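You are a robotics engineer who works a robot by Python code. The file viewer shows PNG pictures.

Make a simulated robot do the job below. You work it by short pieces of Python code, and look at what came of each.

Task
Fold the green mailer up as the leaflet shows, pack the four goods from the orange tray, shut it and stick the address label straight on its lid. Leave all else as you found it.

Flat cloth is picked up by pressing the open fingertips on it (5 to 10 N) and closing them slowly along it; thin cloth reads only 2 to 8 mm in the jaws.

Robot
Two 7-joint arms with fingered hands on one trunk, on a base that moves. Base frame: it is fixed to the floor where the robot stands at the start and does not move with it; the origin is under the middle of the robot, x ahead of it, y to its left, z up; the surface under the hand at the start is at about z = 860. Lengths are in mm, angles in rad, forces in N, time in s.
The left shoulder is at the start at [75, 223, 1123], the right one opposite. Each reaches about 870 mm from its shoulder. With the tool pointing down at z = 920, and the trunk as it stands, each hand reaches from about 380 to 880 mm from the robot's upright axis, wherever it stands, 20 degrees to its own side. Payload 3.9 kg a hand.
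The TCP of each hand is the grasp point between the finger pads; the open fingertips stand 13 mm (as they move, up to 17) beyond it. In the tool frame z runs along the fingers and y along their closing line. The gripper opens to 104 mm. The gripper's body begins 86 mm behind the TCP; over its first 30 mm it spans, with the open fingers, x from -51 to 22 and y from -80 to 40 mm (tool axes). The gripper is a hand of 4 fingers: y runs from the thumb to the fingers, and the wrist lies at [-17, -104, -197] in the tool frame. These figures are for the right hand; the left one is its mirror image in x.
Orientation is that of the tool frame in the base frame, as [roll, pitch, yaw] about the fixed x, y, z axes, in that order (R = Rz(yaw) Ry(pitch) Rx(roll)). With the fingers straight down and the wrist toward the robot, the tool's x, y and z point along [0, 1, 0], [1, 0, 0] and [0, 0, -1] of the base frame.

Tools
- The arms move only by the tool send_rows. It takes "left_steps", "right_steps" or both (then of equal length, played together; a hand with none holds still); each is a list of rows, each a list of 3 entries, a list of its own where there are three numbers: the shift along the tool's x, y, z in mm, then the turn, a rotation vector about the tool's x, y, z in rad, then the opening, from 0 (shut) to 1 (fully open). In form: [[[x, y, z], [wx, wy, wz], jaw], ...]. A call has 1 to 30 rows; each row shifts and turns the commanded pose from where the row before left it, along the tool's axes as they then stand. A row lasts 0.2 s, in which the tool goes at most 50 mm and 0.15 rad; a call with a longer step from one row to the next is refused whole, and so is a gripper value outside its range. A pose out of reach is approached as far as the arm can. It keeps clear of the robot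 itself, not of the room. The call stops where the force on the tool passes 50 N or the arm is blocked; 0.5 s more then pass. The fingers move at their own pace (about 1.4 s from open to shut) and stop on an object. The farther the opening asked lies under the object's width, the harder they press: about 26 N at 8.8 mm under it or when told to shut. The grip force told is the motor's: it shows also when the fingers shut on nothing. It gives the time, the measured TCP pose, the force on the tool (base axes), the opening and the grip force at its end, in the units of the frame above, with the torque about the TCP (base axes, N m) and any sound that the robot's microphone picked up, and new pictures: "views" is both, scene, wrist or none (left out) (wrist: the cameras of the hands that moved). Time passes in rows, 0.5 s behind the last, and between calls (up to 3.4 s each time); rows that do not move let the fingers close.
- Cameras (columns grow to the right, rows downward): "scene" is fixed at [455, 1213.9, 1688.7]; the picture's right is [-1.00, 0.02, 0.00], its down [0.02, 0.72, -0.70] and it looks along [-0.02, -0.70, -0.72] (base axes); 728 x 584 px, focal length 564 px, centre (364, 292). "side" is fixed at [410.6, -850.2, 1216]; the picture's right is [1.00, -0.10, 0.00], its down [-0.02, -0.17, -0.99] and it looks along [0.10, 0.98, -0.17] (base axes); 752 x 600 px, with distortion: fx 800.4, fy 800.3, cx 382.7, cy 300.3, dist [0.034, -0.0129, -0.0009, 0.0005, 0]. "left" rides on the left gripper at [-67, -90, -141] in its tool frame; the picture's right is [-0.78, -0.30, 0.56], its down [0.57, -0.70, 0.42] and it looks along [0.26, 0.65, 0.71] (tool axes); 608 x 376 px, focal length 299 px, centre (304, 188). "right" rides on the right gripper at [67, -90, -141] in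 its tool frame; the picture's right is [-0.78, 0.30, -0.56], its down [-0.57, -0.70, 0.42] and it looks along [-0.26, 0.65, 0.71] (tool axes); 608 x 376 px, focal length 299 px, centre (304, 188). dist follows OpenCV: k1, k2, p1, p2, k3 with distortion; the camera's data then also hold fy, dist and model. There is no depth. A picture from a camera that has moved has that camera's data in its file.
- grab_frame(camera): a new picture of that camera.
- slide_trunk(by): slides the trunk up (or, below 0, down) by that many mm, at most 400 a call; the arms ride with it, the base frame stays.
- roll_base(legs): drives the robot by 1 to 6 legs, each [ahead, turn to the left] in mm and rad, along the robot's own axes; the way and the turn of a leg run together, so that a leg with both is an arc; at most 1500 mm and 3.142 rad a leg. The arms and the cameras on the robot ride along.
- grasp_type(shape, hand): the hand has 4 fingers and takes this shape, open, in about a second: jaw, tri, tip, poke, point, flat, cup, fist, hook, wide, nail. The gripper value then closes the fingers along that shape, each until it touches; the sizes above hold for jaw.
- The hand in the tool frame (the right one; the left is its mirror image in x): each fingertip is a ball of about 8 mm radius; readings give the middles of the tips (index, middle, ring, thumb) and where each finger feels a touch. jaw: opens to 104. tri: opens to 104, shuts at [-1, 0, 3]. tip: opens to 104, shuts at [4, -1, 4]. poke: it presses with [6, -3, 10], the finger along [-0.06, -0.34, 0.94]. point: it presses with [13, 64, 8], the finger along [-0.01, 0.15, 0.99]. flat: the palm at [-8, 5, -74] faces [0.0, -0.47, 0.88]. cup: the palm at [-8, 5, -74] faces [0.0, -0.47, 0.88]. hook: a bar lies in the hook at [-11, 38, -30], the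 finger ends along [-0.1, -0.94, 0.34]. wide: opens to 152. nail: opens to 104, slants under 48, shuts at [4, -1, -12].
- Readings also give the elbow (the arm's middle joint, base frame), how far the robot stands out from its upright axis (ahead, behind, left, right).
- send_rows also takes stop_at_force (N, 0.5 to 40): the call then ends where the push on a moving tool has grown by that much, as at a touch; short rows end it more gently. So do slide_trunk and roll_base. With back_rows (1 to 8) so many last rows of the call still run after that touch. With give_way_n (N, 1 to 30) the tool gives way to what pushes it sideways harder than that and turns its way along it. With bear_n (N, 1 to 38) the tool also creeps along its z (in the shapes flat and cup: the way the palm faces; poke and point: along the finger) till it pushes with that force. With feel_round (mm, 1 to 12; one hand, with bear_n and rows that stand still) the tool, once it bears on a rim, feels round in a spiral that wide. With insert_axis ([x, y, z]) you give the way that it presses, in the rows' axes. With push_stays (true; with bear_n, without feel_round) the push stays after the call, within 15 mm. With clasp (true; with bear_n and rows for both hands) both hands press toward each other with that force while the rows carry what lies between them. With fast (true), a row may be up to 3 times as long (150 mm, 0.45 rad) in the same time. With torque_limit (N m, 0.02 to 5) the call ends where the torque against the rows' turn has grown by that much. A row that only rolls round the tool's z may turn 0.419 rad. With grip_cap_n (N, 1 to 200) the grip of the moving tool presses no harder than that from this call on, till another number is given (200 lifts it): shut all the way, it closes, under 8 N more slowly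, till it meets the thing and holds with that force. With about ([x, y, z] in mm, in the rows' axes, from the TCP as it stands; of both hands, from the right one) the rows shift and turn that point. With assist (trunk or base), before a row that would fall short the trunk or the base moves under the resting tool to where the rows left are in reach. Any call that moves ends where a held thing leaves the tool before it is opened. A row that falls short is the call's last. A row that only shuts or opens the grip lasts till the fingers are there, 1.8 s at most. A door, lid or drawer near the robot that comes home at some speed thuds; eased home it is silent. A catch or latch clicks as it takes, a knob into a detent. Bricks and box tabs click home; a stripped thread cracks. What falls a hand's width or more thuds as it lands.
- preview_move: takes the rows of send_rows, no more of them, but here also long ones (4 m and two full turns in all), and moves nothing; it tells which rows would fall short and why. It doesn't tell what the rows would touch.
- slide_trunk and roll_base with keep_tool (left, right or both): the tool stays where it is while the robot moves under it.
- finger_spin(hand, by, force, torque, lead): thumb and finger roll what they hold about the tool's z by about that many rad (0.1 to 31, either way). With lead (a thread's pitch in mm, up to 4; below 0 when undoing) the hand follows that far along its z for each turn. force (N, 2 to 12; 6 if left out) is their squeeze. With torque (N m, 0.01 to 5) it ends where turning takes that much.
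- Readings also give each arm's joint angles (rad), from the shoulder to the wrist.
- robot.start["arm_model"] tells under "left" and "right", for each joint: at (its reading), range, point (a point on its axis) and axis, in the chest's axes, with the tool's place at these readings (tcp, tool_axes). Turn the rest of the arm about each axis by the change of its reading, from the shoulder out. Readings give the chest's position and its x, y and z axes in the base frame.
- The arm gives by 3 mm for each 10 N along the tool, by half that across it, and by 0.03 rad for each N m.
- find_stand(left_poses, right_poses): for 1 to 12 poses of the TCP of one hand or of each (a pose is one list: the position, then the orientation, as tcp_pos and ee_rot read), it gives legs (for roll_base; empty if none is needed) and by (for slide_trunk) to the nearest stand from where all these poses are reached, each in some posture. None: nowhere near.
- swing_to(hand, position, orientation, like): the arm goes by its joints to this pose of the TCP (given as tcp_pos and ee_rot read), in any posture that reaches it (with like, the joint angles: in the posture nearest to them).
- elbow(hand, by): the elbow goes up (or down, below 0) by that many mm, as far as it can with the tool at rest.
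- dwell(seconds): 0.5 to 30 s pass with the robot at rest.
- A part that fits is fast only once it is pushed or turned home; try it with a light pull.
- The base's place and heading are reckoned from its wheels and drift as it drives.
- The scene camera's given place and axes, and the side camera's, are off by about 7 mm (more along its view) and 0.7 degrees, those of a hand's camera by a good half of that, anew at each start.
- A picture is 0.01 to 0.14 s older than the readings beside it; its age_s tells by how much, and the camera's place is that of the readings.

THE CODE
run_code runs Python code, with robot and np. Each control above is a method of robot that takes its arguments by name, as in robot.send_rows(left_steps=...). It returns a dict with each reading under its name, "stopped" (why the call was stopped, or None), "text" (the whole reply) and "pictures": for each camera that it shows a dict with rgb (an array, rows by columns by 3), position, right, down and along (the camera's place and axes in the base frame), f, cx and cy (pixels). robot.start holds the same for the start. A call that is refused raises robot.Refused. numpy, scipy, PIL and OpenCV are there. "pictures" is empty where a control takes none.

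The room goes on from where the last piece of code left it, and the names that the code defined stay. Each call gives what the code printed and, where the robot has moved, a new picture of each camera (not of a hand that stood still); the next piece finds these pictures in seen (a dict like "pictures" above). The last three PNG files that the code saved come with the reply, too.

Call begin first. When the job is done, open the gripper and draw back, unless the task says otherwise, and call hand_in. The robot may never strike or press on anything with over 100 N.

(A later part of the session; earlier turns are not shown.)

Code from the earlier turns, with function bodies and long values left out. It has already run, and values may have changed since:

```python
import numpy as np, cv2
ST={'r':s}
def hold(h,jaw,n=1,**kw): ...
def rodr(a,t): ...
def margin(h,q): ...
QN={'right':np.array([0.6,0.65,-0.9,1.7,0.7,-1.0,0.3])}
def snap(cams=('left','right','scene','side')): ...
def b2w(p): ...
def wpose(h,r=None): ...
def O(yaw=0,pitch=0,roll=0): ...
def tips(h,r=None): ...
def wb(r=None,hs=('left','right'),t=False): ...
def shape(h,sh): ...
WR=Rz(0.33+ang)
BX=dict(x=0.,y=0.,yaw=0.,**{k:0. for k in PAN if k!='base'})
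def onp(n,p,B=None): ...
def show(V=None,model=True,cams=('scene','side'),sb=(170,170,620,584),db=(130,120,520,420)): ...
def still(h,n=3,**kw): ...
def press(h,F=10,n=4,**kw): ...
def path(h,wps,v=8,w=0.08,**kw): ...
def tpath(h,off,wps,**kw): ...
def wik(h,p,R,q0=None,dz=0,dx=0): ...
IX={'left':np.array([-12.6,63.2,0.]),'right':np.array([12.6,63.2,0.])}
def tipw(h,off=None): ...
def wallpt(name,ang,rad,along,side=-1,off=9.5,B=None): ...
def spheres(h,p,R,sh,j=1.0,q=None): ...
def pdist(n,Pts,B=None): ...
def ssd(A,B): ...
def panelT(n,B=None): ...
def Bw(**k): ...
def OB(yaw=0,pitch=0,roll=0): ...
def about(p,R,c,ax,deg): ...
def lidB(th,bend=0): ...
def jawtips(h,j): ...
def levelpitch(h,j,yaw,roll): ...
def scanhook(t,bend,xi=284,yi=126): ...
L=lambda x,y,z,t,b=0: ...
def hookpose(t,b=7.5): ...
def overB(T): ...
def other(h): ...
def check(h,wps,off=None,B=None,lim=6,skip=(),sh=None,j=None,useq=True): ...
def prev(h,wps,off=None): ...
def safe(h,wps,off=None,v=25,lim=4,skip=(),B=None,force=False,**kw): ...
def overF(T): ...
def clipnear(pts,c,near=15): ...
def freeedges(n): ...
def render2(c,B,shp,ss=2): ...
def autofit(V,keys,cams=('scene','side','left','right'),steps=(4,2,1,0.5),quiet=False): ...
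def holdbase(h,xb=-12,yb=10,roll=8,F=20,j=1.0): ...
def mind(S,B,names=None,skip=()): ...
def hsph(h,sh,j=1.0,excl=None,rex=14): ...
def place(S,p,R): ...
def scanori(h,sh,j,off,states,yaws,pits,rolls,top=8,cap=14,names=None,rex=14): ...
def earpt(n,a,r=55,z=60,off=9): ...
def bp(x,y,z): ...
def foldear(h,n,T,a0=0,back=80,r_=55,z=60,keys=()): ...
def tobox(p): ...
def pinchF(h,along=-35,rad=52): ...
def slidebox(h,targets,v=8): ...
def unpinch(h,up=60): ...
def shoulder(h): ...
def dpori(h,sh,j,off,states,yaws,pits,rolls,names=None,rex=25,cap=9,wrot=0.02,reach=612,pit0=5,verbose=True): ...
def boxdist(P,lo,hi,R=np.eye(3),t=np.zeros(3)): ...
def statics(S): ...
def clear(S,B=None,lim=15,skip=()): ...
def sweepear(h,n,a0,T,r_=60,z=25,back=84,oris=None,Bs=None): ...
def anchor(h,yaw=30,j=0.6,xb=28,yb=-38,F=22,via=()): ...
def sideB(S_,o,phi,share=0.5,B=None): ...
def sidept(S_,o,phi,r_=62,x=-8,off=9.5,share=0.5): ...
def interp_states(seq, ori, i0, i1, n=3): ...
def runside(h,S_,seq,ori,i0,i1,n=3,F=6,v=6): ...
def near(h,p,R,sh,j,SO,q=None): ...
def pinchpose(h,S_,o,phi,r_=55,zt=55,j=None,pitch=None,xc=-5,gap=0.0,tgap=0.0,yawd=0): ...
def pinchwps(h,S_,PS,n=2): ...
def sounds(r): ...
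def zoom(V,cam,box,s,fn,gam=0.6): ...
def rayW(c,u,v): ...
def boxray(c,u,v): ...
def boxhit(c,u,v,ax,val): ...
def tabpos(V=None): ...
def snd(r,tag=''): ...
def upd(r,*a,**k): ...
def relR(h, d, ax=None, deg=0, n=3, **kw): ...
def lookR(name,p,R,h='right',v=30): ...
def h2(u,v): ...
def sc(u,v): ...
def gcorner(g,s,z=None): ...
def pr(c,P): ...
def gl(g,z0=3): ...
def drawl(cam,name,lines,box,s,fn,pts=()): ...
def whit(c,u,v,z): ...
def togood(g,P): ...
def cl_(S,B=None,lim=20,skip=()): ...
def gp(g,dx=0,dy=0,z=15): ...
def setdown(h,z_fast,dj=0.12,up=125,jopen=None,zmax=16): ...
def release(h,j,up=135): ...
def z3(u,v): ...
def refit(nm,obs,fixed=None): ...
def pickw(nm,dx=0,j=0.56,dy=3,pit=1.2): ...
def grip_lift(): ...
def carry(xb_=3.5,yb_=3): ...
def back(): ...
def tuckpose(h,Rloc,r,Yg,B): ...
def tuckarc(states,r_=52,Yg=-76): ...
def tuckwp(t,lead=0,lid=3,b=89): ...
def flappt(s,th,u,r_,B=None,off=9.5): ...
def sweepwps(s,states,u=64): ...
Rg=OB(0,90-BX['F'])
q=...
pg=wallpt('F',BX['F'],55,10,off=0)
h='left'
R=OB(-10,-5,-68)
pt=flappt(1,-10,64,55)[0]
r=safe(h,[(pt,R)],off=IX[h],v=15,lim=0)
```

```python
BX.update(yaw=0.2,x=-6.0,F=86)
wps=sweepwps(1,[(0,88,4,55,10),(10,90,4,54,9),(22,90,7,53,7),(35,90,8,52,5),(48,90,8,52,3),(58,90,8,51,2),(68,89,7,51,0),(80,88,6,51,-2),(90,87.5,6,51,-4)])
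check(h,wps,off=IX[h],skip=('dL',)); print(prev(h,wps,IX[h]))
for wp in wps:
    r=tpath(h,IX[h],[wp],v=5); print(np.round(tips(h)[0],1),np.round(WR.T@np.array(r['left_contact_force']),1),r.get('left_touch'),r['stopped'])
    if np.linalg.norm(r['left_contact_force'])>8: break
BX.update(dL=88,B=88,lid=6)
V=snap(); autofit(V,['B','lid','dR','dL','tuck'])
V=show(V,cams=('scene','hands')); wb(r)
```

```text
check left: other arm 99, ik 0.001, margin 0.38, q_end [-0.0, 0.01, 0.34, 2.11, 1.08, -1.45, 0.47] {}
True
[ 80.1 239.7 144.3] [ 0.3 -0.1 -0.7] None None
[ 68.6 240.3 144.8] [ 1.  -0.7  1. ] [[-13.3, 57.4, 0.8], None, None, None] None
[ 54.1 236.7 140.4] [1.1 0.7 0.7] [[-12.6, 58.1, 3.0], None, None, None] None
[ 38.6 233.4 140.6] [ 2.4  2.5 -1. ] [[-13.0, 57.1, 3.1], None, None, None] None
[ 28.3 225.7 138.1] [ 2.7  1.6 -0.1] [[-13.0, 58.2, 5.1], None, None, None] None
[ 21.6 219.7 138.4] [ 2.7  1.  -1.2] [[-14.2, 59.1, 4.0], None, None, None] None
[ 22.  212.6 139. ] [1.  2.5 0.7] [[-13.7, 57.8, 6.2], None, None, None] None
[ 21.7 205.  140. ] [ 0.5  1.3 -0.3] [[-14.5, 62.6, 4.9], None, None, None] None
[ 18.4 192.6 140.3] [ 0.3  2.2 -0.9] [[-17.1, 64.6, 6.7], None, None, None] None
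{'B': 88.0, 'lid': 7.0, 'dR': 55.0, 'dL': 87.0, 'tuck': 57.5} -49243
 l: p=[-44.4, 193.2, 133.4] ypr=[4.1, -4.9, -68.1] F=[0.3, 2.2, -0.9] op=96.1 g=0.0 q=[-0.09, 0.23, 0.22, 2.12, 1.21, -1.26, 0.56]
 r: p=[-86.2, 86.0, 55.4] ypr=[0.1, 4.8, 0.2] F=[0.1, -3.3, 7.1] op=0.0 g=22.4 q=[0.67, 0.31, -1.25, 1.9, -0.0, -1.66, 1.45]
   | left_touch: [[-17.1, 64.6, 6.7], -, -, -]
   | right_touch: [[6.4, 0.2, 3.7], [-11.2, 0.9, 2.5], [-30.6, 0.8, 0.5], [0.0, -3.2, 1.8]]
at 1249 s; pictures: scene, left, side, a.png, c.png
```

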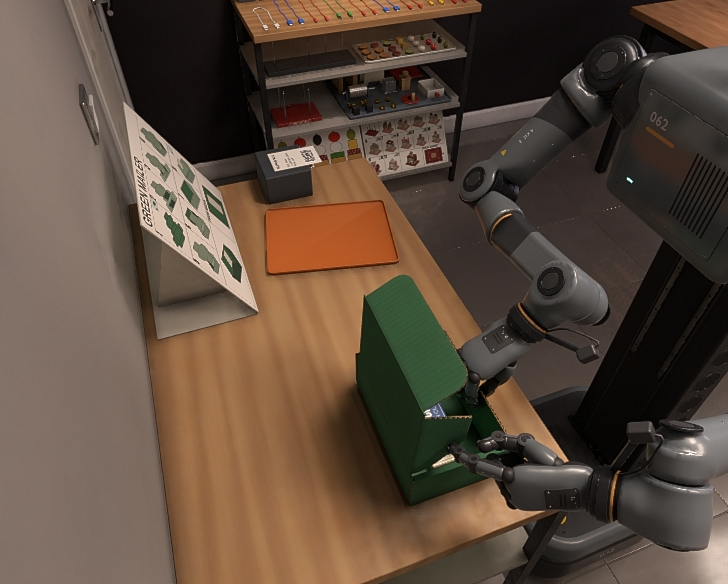

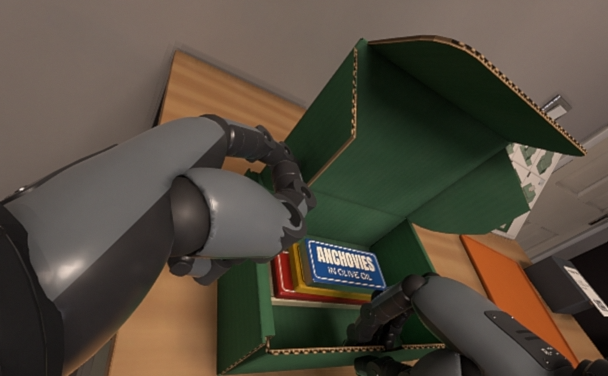

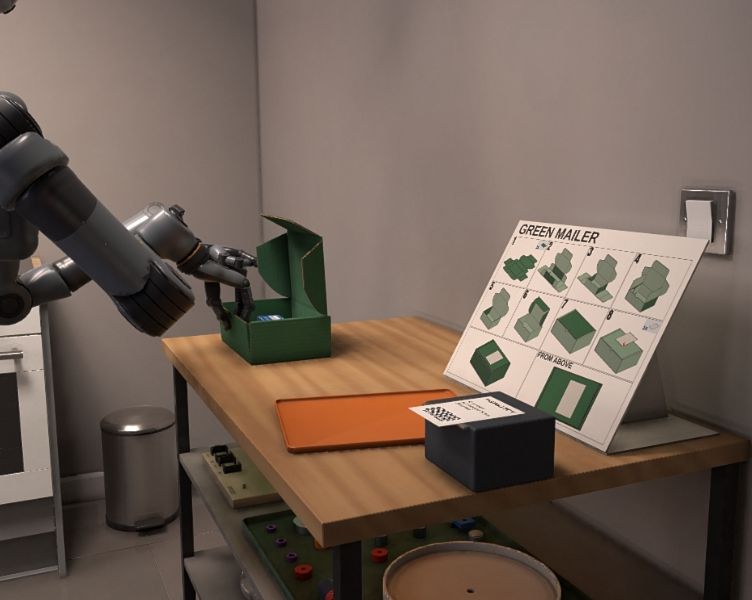

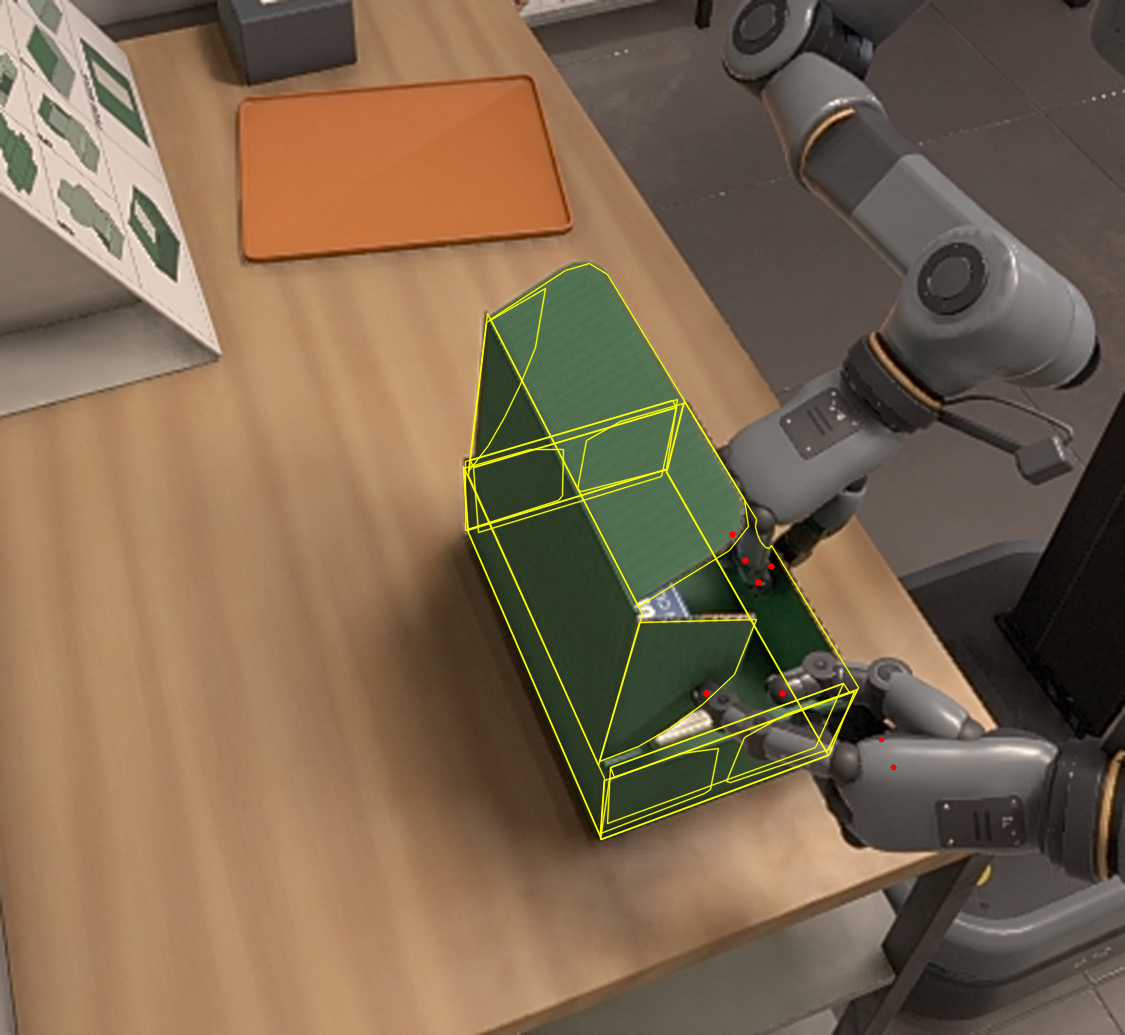

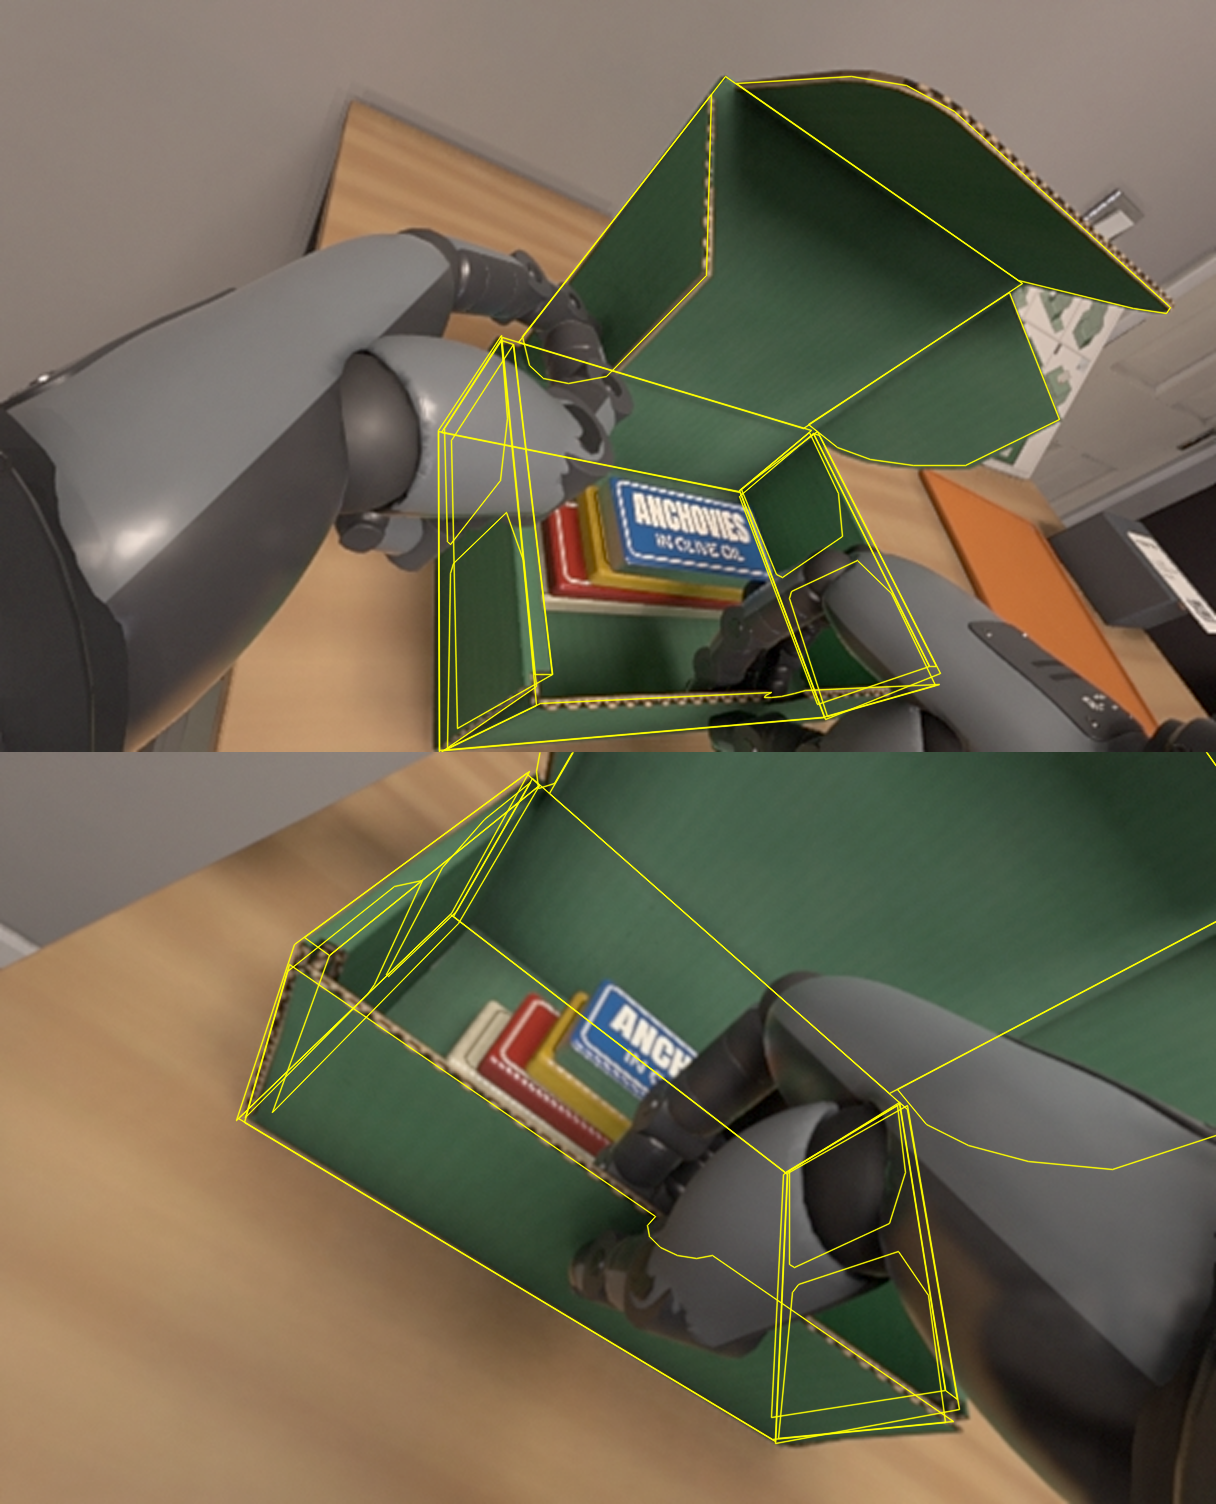

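```python
pt=tipw(h,IX[h]); R=wpose(h)[1]
r=tpath(h,IX[h],[(pt+np.array([0,55,0]),R)],v=8)
r=safe(h,[(np.array([-20,300,215.]),O(-20,0,-35))],v=25,skip=('dL',)); wb(r,[h])
r=unpinch('right',up=85); wb(r,['right'])
BX.update(dL=54,B=87,lid=6)
V=snap(); autofit(V,['B','lid','dR','dL','tuck'])
def ftips(h,j):
    m=np.array([1 if h=='right' else -1,1,1])
    return np.array([[7+5*j,8+51.5*j,3.5],[-11,8+52*j,4],[-30-5*j,8+52*j,0],[0,-8-52*j,3-2*j]])*m
def corner(h,B,ori,j,ut,th=94,gap=0,out=0):
    "TCP pose: thumb on the dust flap (angle th) at u=ut, nearest finger 'gap' behind the lid; ori=(yaw,pitch,roll, tilt about Y)"
    s=-1 if h=='right' else 1
    R=rodr(panelT('base')[0]@np.array([0,-1.,0]),np.radians(ori[3]))@OB(-s*ori[0],ori[1],-s*ori[2])
    Rl,t=panelT('lid',B); T=ftips(h,j)@R.T@Rl   # lid axes: x=u, y=Y, z=inward
    k=T[:3,2].argmax(); z=1.5-9.5-gap-T[k,2]; rt=z+T[3,2]-1.5
    y=s*(108.5+9.5/np.sin(np.radians(th))+rt/np.tan(np.radians(th))+out)-T[3,1]
    pl=np.array([155.5+ut-T[3,0],y,z])
    return onp('lid',pl,B),R,dict(rt=round(rt,1),k=int(k),uf=round(pl[0]+T[k,0]-155.5,1),yf=round(pl[1]+T[k,1],1))
def evalc(h,ori0,kk,j,q=None,verbose=False):
    q=QN[h] if q is None else q; cm=99;mg=9;em=0;I=[]
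    for lam,ut in ((5,114),(20,107),(38,103),(56,102)):
        B=Bw(B=90,lid=lam,dL=94,dR=94,tuck=58)
        p,R,inf=corner(h,B,(*ori0,kk*lam),j,ut); q,e=wik(h,p,R,q)
        S=spheres(h,p,R,'jaw',j,q); Tt=p+ftips(h,j)@R.T
        far=np.min([np.linalg.norm(S[:,:3]-Tt[i],axis=1) for i in (inf['k'],3)],0)>14
        d=mind(S[far],B,names=['lid','tuck','dL','dR','sL','sR','F','oL','oR']); cm=min(cm,d); mg=min(mg,margin(h,q)); em=max(em,e); I.append(inf)
        if verbose: print('   ',lam,np.round(p),inf,'clr',round(d,1),round(e,3),q,cl_(S[far],B,6))
    return cm,mg,em,I
res=[]
for yaw in (25,35,45):
  for roll in (20,35,50):
    for p0,kk in ((-15,0.7),(0,0.5),(-15,1.0),(0,0.75)):
        cm,mg,em,I=evalc('right',(yaw,p0,roll),kk,0.5)
        print(yaw,p0,roll,kk,'clr',round(cm,1),'mg',round(mg,2),round(em,3),[(i['rt'],i['uf'],i['yf']) for i in (I[0],I[-1])] .__repr__().replace('np.float64',''))
```

```text
check left: other arm 150, ik 0.000, margin 0.36, q_end [0.31, 0.7, 0.28, 1.87, 1.41, -1.64, 0.2] {}
 l: p=[-19.0, 300.2, 212.9] ypr=[-20.1, -0.1, -35.1] F=[0.3, 0.5, -0.1] op=96.1 g=0.1 q=[0.3, 0.71, 0.28, 1.87, 1.41, -1.64, 0.2]
   | right_touch: [[6.9, 0.9, 3.7], [-11.3, 1.2, 3.2], [-30.4, 0.8, 0.2], [-0.9, -1.7, 1.9]]
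 r: p=[-93.8, 85.7, 135.9] ypr=[-0.1, 4.5, 0.1] F=[-0.5, -0.3, -0.7] op=50.5 g=0.1 q=[0.75, 0.27, -1.14, 2.03, 0.08, -1.86, 1.38]
{'B': 87.0, 'lid': 9.0, 'dR': 53.0, 'dL': 51.5, 'tuck': 55.0} -42989
25 -15 20 0.7 clr 0.1 mg 0.36 0.001 [((45.8), (96.8), (-78.4)), ((39.3), (70.8), (-78.9))]
25 0 20 0.5 clr 2.0 mg 0.36 0.001 [((47.9), (113.3), (-77.5)), ((42.1), (76.7), (-77.9))]
25 -15 20 1.0 clr 0.4 mg 0.34 0.0 [((46.3), (98.2), (-78.4)), ((46.3), (86.2), (-78.4))]
25 0 20 0.75 clr 2.3 mg 0.33 0.0 [((47.9), (114.6), (-77.5)), ((46.7), (89.9), (-77.6))]
25 -15 35 0.7 clr 1.0 mg 0.38 0.001 [((46.8), (99.1), (-78.8)), ((40.8), (72.7), (-79.2))]
25 0 35 0.5 clr 0.8 mg 0.39 0.001 [((48.4), (115.7), (-78.2)), ((43.5), (78.6), (-78.5))]
25 -15 35 1.0 clr 4.3 mg 0.37 0.001 [((47.1), (100.5), (-78.8)), ((47.1), (88.5), (-78.8))]
25 0 35 0.75 clr 4.0 mg 0.36 0.001 [((48.3), (117.0), (-78.2)), ((47.6), (92.1), (-78.2))]
25 -15 50 0.7 clr -1.0 mg 0.45 0.001 [((47.9), (101.1), (-79.8)), ((39.6), (45.0), (-110.4))]
25 0 50 0.5 clr 0.2 mg 0.48 0.0 [((49.1), (117.8), (-79.4)), ((42.2), (47.8), (-106.7))]
25 -15 50 1.0 clr 1.9 mg 0.39 0.0 [((48.2), (102.6), (-79.7)), ((48.2), (90.6), (-79.7))]
25 0 50 0.75 clr 1.6 mg 0.43 0.001 [((49.0), (119.0), (-79.4)), ((48.6), (94.0), (-79.4))]
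35 -15 20 0.7 clr -1.5 mg 0.37 0.001 [((38.7), (97.0), (-69.8)), ((32.5), (72.9), (-70.2))]
35 0 20 0.5 clr 1.1 mg 0.36 0.001 [((40.6), (113.7), (-68.6)), ((35.6), (80.1), (-68.9))]
35 -15 20 1.0 clr -1.1 mg 0.36 0.0 [((39.1), (98.2), (-69.7)), ((39.1), (86.2), (-69.7))]
35 0 20 0.75 clr 1.4 mg 0.34 0.0 [((40.6), (114.7), (-68.6)), ((39.5), (91.7), (-68.7))]
35 -15 35 0.7 clr 2.3 mg 0.4 0.001 [((39.7), (99.2), (-70.0)), ((34.0), (74.8), (-70.4))]
35 0 35 0.5 clr 3.1 mg 0.42 0.0 [((41.2), (116.0), (-69.2)), ((37.1), (82.0), (-69.5))]
35 -15 35 1.0 clr 2.6 mg 0.35 0.0 [((40.0), (100.5), (-70.0)), ((40.0), (88.5), (-70.0))]
35 0 35 0.75 clr 4.7 mg 0.36 0.001 [((41.1), (117.1), (-69.2)), ((40.6), (93.9), (-69.2))]
35 -15 50 0.7 clr 0.0 mg 0.5 0.001 [((41.0), (101.2), (-70.7)), ((35.3), (60.3), (-83.9))]
35 0 50 0.5 clr -0.4 mg 0.55 0.0 [((42.1), (118.1), (-70.3)), ((37.9), (65.8), (-80.9))]
35 -15 50 1.0 clr 4.3 mg 0.4 0.0 [((41.3), (102.6), (-70.7)), ((41.3), (90.6), (-70.7))]
35 0 50 0.75 clr 3.6 mg 0.46 0.001 [((42.0), (119.2), (-70.3)), ((41.8), (95.7), (-70.3))]
45 -15 20 0.7 clr -4.2 mg 0.38 0.001 [((30.0), (97.2), (-62.6)), ((24.2), (75.4), (-63.0))]
45 0 20 0.5 clr 0.1 mg 0.38 0.001 [((31.8), (114.0), (-61.2)), ((27.8), (84.3), (-61.5))]
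45 -15 20 1.0 clr -3.0 mg 0.35 0.0 [((30.4), (98.2), (-62.6)), ((30.4), (86.2), (-62.6))]
45 0 20 0.75 clr 0.4 mg 0.33 0.001 [((31.8), (114.9), (-61.2)), ((31.0), (93.8), (-61.3))]
45 -15 35 0.7 clr 0.3 mg 0.44 0.001 [((31.1), (99.5), (-62.7)), ((25.8), (77.3), (-63.1))]
45 0 35 0.5 clr 3.0 mg 0.47 0.0 [((32.4), (116.4), (-61.7)), ((29.4), (86.1), (-62.0))]
45 -15 35 1.0 clr 0.5 mg 0.35 0.0 [((31.4), (100.5), (-62.7)), ((31.4), (88.5), (-62.7))]
45 0 35 0.75 clr 3.2 mg 0.38 0.001 [((32.4), (117.3), (-61.7)), ((32.1), (96.0), (-61.8))]
45 -15 50 0.7 clr 2.0 mg 0.55 0.001 [((32.5), (101.5), (-63.2)), ((27.7), (78.8), (-63.5))]
45 0 50 0.5 clr 1.1 mg 0.64 0.0 [((33.5), (118.4), (-62.6)), ((31.2), (87.5), (-62.8))]
45 -15 50 1.0 clr 3.5 mg 0.41 0.001 [((32.8), (102.6), (-63.2)), ((32.8), (90.6), (-63.2))]
45 0 50 0.75 clr 5.4 mg 0.51 0.001 [((33.4), (119.4), (-62.7)), ((33.5), (97.8), (-62.6))]
at 1257 s; pictures: scene, right, left, side
```

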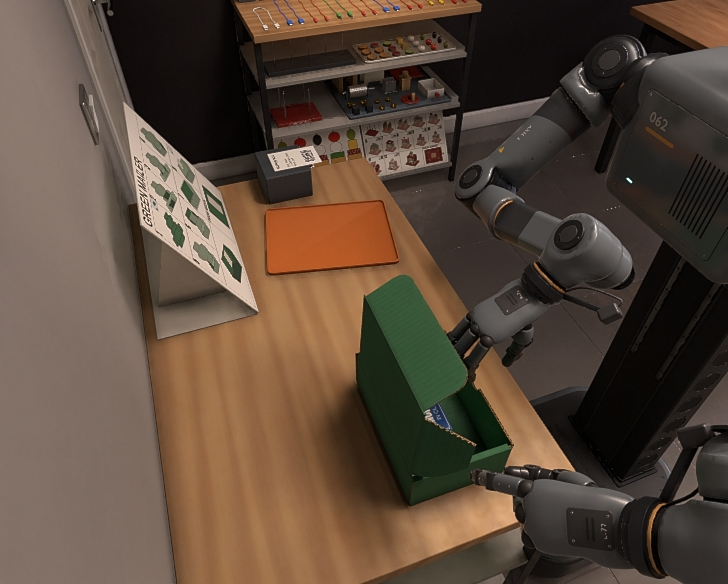

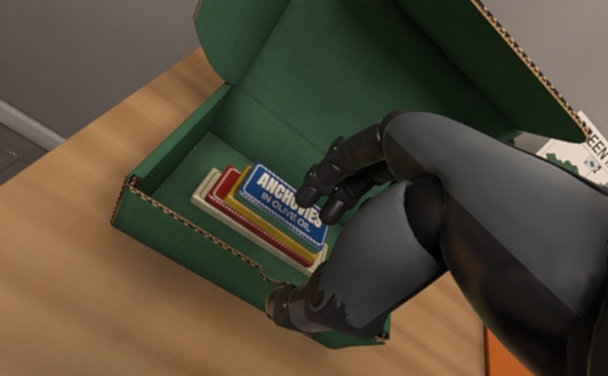

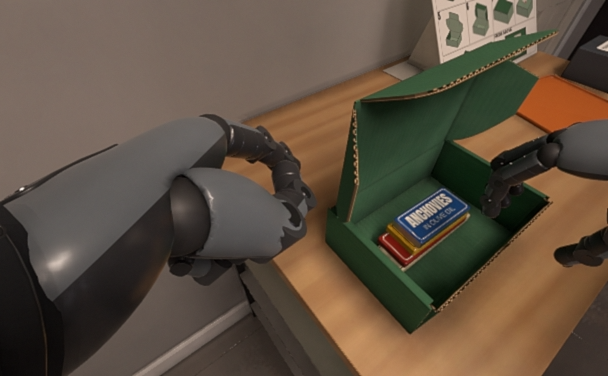

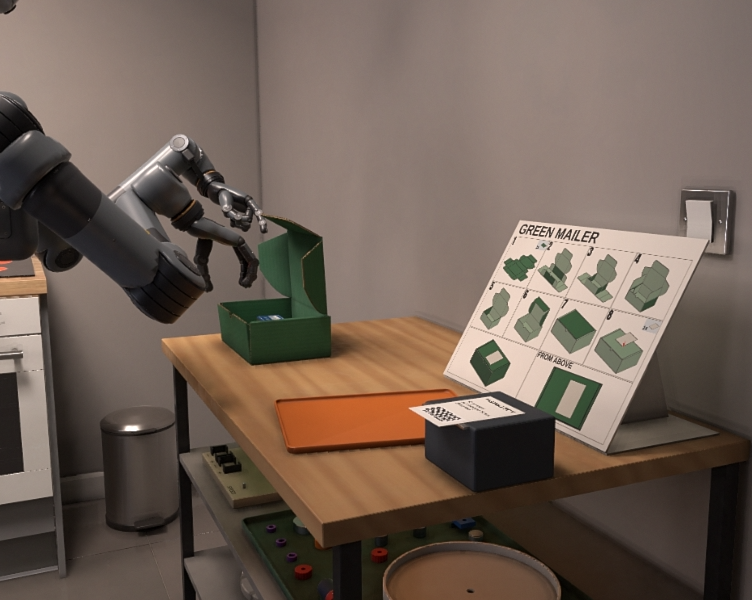

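```python
for hh in ('right','left'):
    for ori0,kk in (((35,0,35),0.9),((35,-5,38),0.9),((35,0,40),0.8)):
        print(hh,ori0,kk); evalc(hh,ori0,kk,0.5,verbose=True)
V=show(V,db=(130,100,520,400))
```

```text
right (35, 0, 35) 0.9
    5 [ 49. -21. 193.] {'rt': np.float64(41.1), 'k': 0, 'uf': np.float64(117.8), 'yf': np.float64(-69.2)} clr 5.0 0.0 [ 0.75  0.69 -0.53  1.74  1.35 -1.13  0.37] {'dR': 5}
    20 [ 23. -21. 176.] {'rt': np.float64(41.2), 'k': 0, 'uf': np.float64(109.5), 'yf': np.float64(-69.2)} clr 5.0 0.0 [ 0.57  0.75 -0.55  1.98  1.14 -0.94  0.35] {'dR': 5}
    38 [ -1. -21. 153.] {'rt': np.float64(41.2), 'k': 0, 'uf': np.float64(103.9), 'yf': np.float64(-69.2)} clr 4.9 0.0 [ 0.35  0.77 -0.59  2.14  0.82 -0.7   0.29] {'dR': 5}
    56 [-19. -21. 125.] {'rt': np.float64(41.2), 'k': 0, 'uf': np.float64(101.3), 'yf': np.float64(-69.2)} clr 4.9 0.0 [ 0.14  0.72 -0.64  2.16  0.51 -0.43  0.16] {'dR': 5}
right (35, -5, 38) 0.9
    5 [ 49. -21. 190.] {'rt': np.float64(41.3), 'k': 0, 'uf': np.float64(112.3), 'yf': np.float64(-69.3)} clr 4.8 0.0 [ 0.79  0.67 -0.54  1.67  1.41 -1.2   0.4 ] {'dR': 5}
    20 [ 24. -21. 173.] {'rt': np.float64(41.2), 'k': 0, 'uf': np.float64(104.0), 'yf': np.float64(-69.3)} clr 4.8 0.0 [ 0.61  0.74 -0.55  1.92  1.21 -1.01  0.38] {'dR': 5}
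    38 [  0. -21. 150.] {'rt': np.float64(41.1), 'k': 0, 'uf': np.float64(98.4), 'yf': np.float64(-69.3)} clr 4.7 0.0 [ 0.4   0.77 -0.59  2.11  0.9  -0.78  0.33] {'dR': 5}
    56 [-16. -21. 124.] {'rt': np.float64(40.9), 'k': 0, 'uf': np.float64(95.8), 'yf': np.float64(-69.3)} clr 4.7 0.0 [ 0.19  0.73 -0.64  2.16  0.58 -0.51  0.22] {'dR': 5}
right (35, 0, 40) 0.8
    5 [ 49. -21. 193.] {'rt': np.float64(41.3), 'k': 0, 'uf': np.float64(118.1), 'yf': np.float64(-69.5)} clr 6.0 0.0 [ 0.75  0.68 -0.51  1.7   1.45 -1.12  0.35] {'dR': 6}
    20 [ 23. -21. 175.] {'rt': np.float64(41.5), 'k': 0, 'uf': np.float64(108.4), 'yf': np.float64(-69.5)} clr 5.9 0.001 [ 0.58  0.74 -0.52  1.92  1.28 -0.95  0.31] {'dR': 6}
    38 [ -0. -21. 151.] {'rt': np.float64(41.5), 'k': 0, 'uf': np.float64(101.2), 'yf': np.float64(-69.5)} clr 5.9 0.0 [ 0.39  0.77 -0.55  2.08  1.05 -0.74  0.22] {'dR': 6}
    56 [-17. -21. 124.] {'rt': np.float64(41.3), 'k': 0, 'uf': np.float64(97.0), 'yf': np.float64(-69.5)} clr 5.8 0.001 [ 0.21  0.75 -0.6   2.14  0.83 -0.5   0.08] {'dR': 6}
left (35, 0, 35) 0.9
    5 [ 49. 172. 193.] {'rt': np.float64(41.1), 'k': 0, 'uf': np.float64(117.8), 'yf': np.float64(69.2)} clr 5.0 0.001 [ 0.66  0.96 -0.39  1.66  1.7  -1.2   0.06] {'dL': 5}
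    20 [ 22. 172. 176.] {'rt': np.float64(41.2), 'k': 0, 'uf': np.float64(109.5), 'yf': np.float64(69.2)} clr 5.0 0.0 [ 0.42  1.03 -0.31  1.91  1.62 -0.96 -0.04] {'dL': 5}
    38 [ -2. 172. 153.] {'rt': np.float64(41.2), 'k': 0, 'uf': np.float64(103.9), 'yf': np.float64(69.2)} clr 4.9 0.0 [ 0.15  1.04 -0.23  2.1   1.52 -0.69 -0.24] {'dL': 5}
    56 [-20. 172. 125.] {'rt': np.float64(41.2), 'k': 0, 'uf': np.float64(101.3), 'yf': np.float64(69.2)} clr 4.9 0.0 [-0.07  0.98 -0.19  2.17  1.56 -0.46 -0.63] {'dL': 5}
left (35, -5, 38) 0.9
    5 [ 49. 172. 190.] {'rt': np.float64(41.3), 'k': 0, 'uf': np.float64(112.3), 'yf': np.float64(69.3)} clr 4.8 0.0 [ 0.71  0.93 -0.41  1.59  1.72 -1.28  0.1 ] {'dL': 5}
    20 [ 23. 172. 173.] {'rt': np.float64(41.2), 'k': 0, 'uf': np.float64(104.0), 'yf': np.float64(69.3)} clr 4.8 0.0 [ 0.47  1.01 -0.33  1.86  1.64 -1.05  0.02] {'dL': 5}
    38 [ -0. 172. 150.] {'rt': np.float64(41.1), 'k': 0, 'uf': np.float64(98.4), 'yf': np.float64(69.3)} clr 4.7 0.0 [ 0.21  1.04 -0.25  2.06  1.52 -0.77 -0.15] {'dL': 5}
    56 [-17. 172. 124.] {'rt': np.float64(40.9), 'k': 0, 'uf': np.float64(95.8), 'yf': np.float64(69.3)} clr 4.7 0.0 [-0.02  0.99 -0.21  2.15  1.49 -0.52 -0.47] {'dL': 5}
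left (35, 0, 40) 0.8
    5 [ 48. 172. 193.] {'rt': np.float64(41.3), 'k': 0, 'uf': np.float64(118.1), 'yf': np.float64(69.5)} clr 6.0 0.0 [ 0.67  0.94 -0.38  1.6   1.78 -1.22  0.04] {'dL': 6}
    20 [ 23. 172. 175.] {'rt': np.float64(41.5), 'k': 0, 'uf': np.float64(108.4), 'yf': np.float64(69.5)} clr 5.9 0.001 [ 0.45  1.   -0.3   1.83  1.73 -1.03 -0.07] {'dL': 6}
    38 [ -1. 172. 151.] {'rt': np.float64(41.5), 'k': 0, 'uf': np.float64(101.2), 'yf': np.float64(69.5)} clr 5.9 0.001 [ 0.21  1.01 -0.22  2.01  1.67 -0.81 -0.27] {'dL': 6}
    56 [-17. 172. 124.] {'rt': np.float64(41.3), 'k': 0, 'uf': np.float64(97.0), 'yf': np.float64(69.5)} clr 5.8 0.0 [ 0.01  0.94 -0.16  2.08  1.67 -0.64 -0.59] {'dL': 6}
at 1257 s; pictures: a.png, b.png
```

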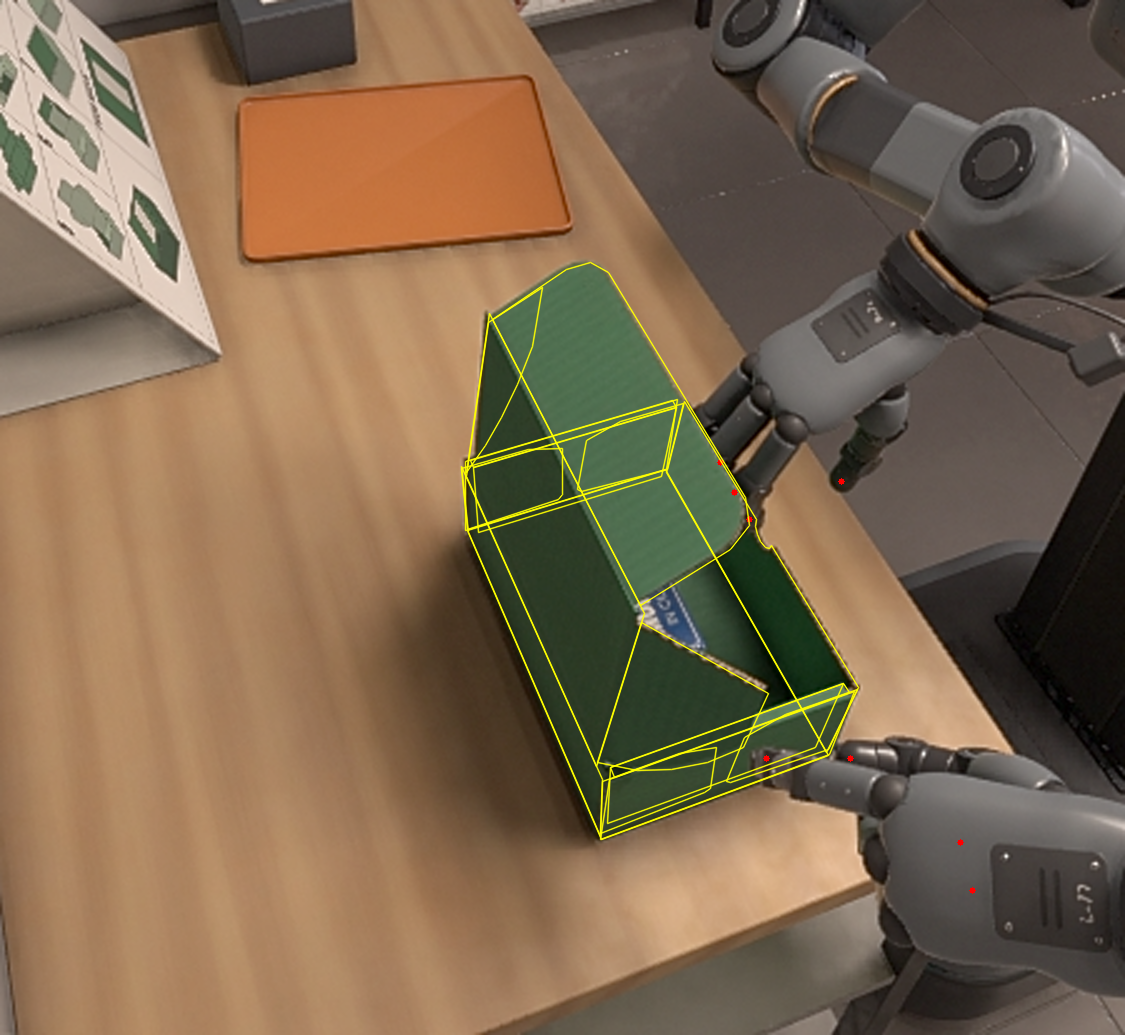

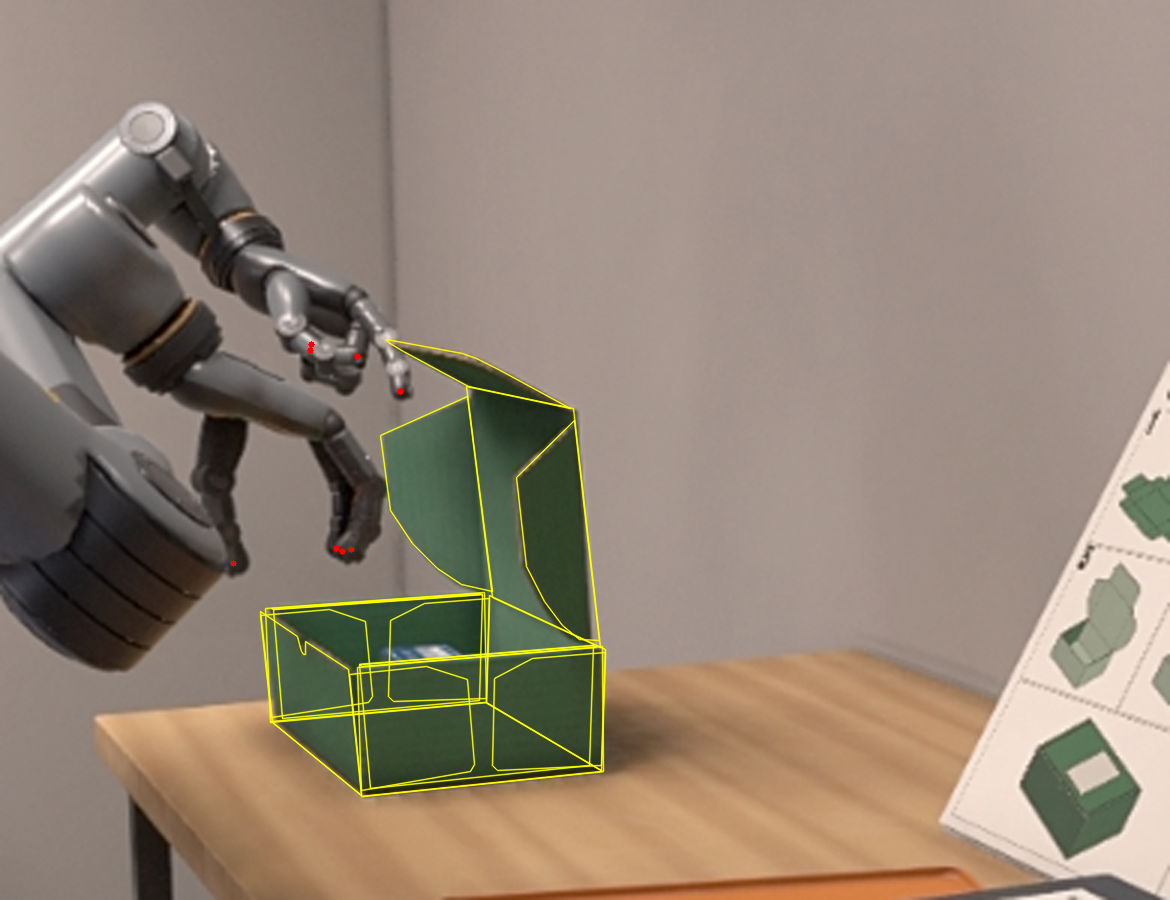

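```python
r=shape('left','jaw'); r=hold('left',0.5,4,grip_cap_n=200)
ORI=(35,0,38); KK=0.9
def cpose(hh,lam,ut,th=94,gap=0,out=0,b=90):
    B=Bw(B=b,lid=lam+90-b); p,R,inf=corner(hh,B,(*ORI,KK*lam),0.5,ut,th,gap,out); return p,R
pl,Rl=cpose('left',6,114,gap=4,out=70,b=87); pr_,Rr=cpose('right',6,114,gap=4,out=70,b=87)
r=safe('left',[(pl+np.array([0,25,10]),Rl),(pl,Rl)],v=20); wb(r,['left'])
r=safe('right',[(np.array([-90,-60,165.]),O(10,4,8)),(np.array([-10,-125,200.]),O(25,4,25)),(pr_,Rr)],v=25); wb(r,t=True)
for out in (70,55,45,38):
    print(out,[cl_(spheres(hh,*cpose(hh,6,114,gap=4,out=out,b=87),'jaw',0.5),None,12) for hh in ('left','right')])
V=show(cams=('scene','side','hands'),db=(130,100,520,400))
```

```text
check left: other arm 148, ik 0.001, margin 0.36, q_end [0.6, 0.63, 0.07, 1.49, 1.44, -1.61, -0.1] {}
 l: p=[54.9, 242.5, 192.5] ypr=[-34.8, 3.9, -35.0] F=[-0.1, -0.1, 0.7] op=51.4 g=0.1 q=[0.6, 0.63, 0.06, 1.48, 1.44, -1.61, -0.1]
check right: other arm 158, ik 0.000, margin 0.06, q_end [0.65, 0.68, -0.32, 1.7, 1.44, -1.26, 0.2] {}
 l: p=[55.3, 243.5, 192.0] ypr=[-34.8, 3.9, -35.0] F=[0.2, -0.4, -0.1] op=51.4 g=0.1 q=[0.61, 0.63, 0.06, 1.48, 1.44, -1.61, -0.1]
    tips [[75.6, 216.0, 196.7], [87.1, 229.4, 184.3], [99.2, 244.9, 175.6], [25.7, 262.1, 187.8]]
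 r: p=[58.1, -89.5, 195.1] ypr=[35.4, 3.9, 34.9] F=[0.6, 0.4, 0.7] op=50.5 g=0.3 q=[0.66, 0.67, -0.31, 1.68, 1.44, -1.28, 0.2]
    tips [[80.0, -61.4, 199.7], [89.9, -75.5, 188.2], [102.0, -91.2, 179.4], [28.6, -107.6, 190.6]]
70 [{}, {}]
55 [{'dL': 12}, {'dR': 12}]
45 [{'lid': 6, 'dL': 6}, {'lid': 6, 'dR': 6}]
38 [{'lid': 4, 'dL': 2}, {'lid': 4, 'dR': 3}]
at 1266 s; pictures: scene, right, left, side, a.png, b.png, c.png
```

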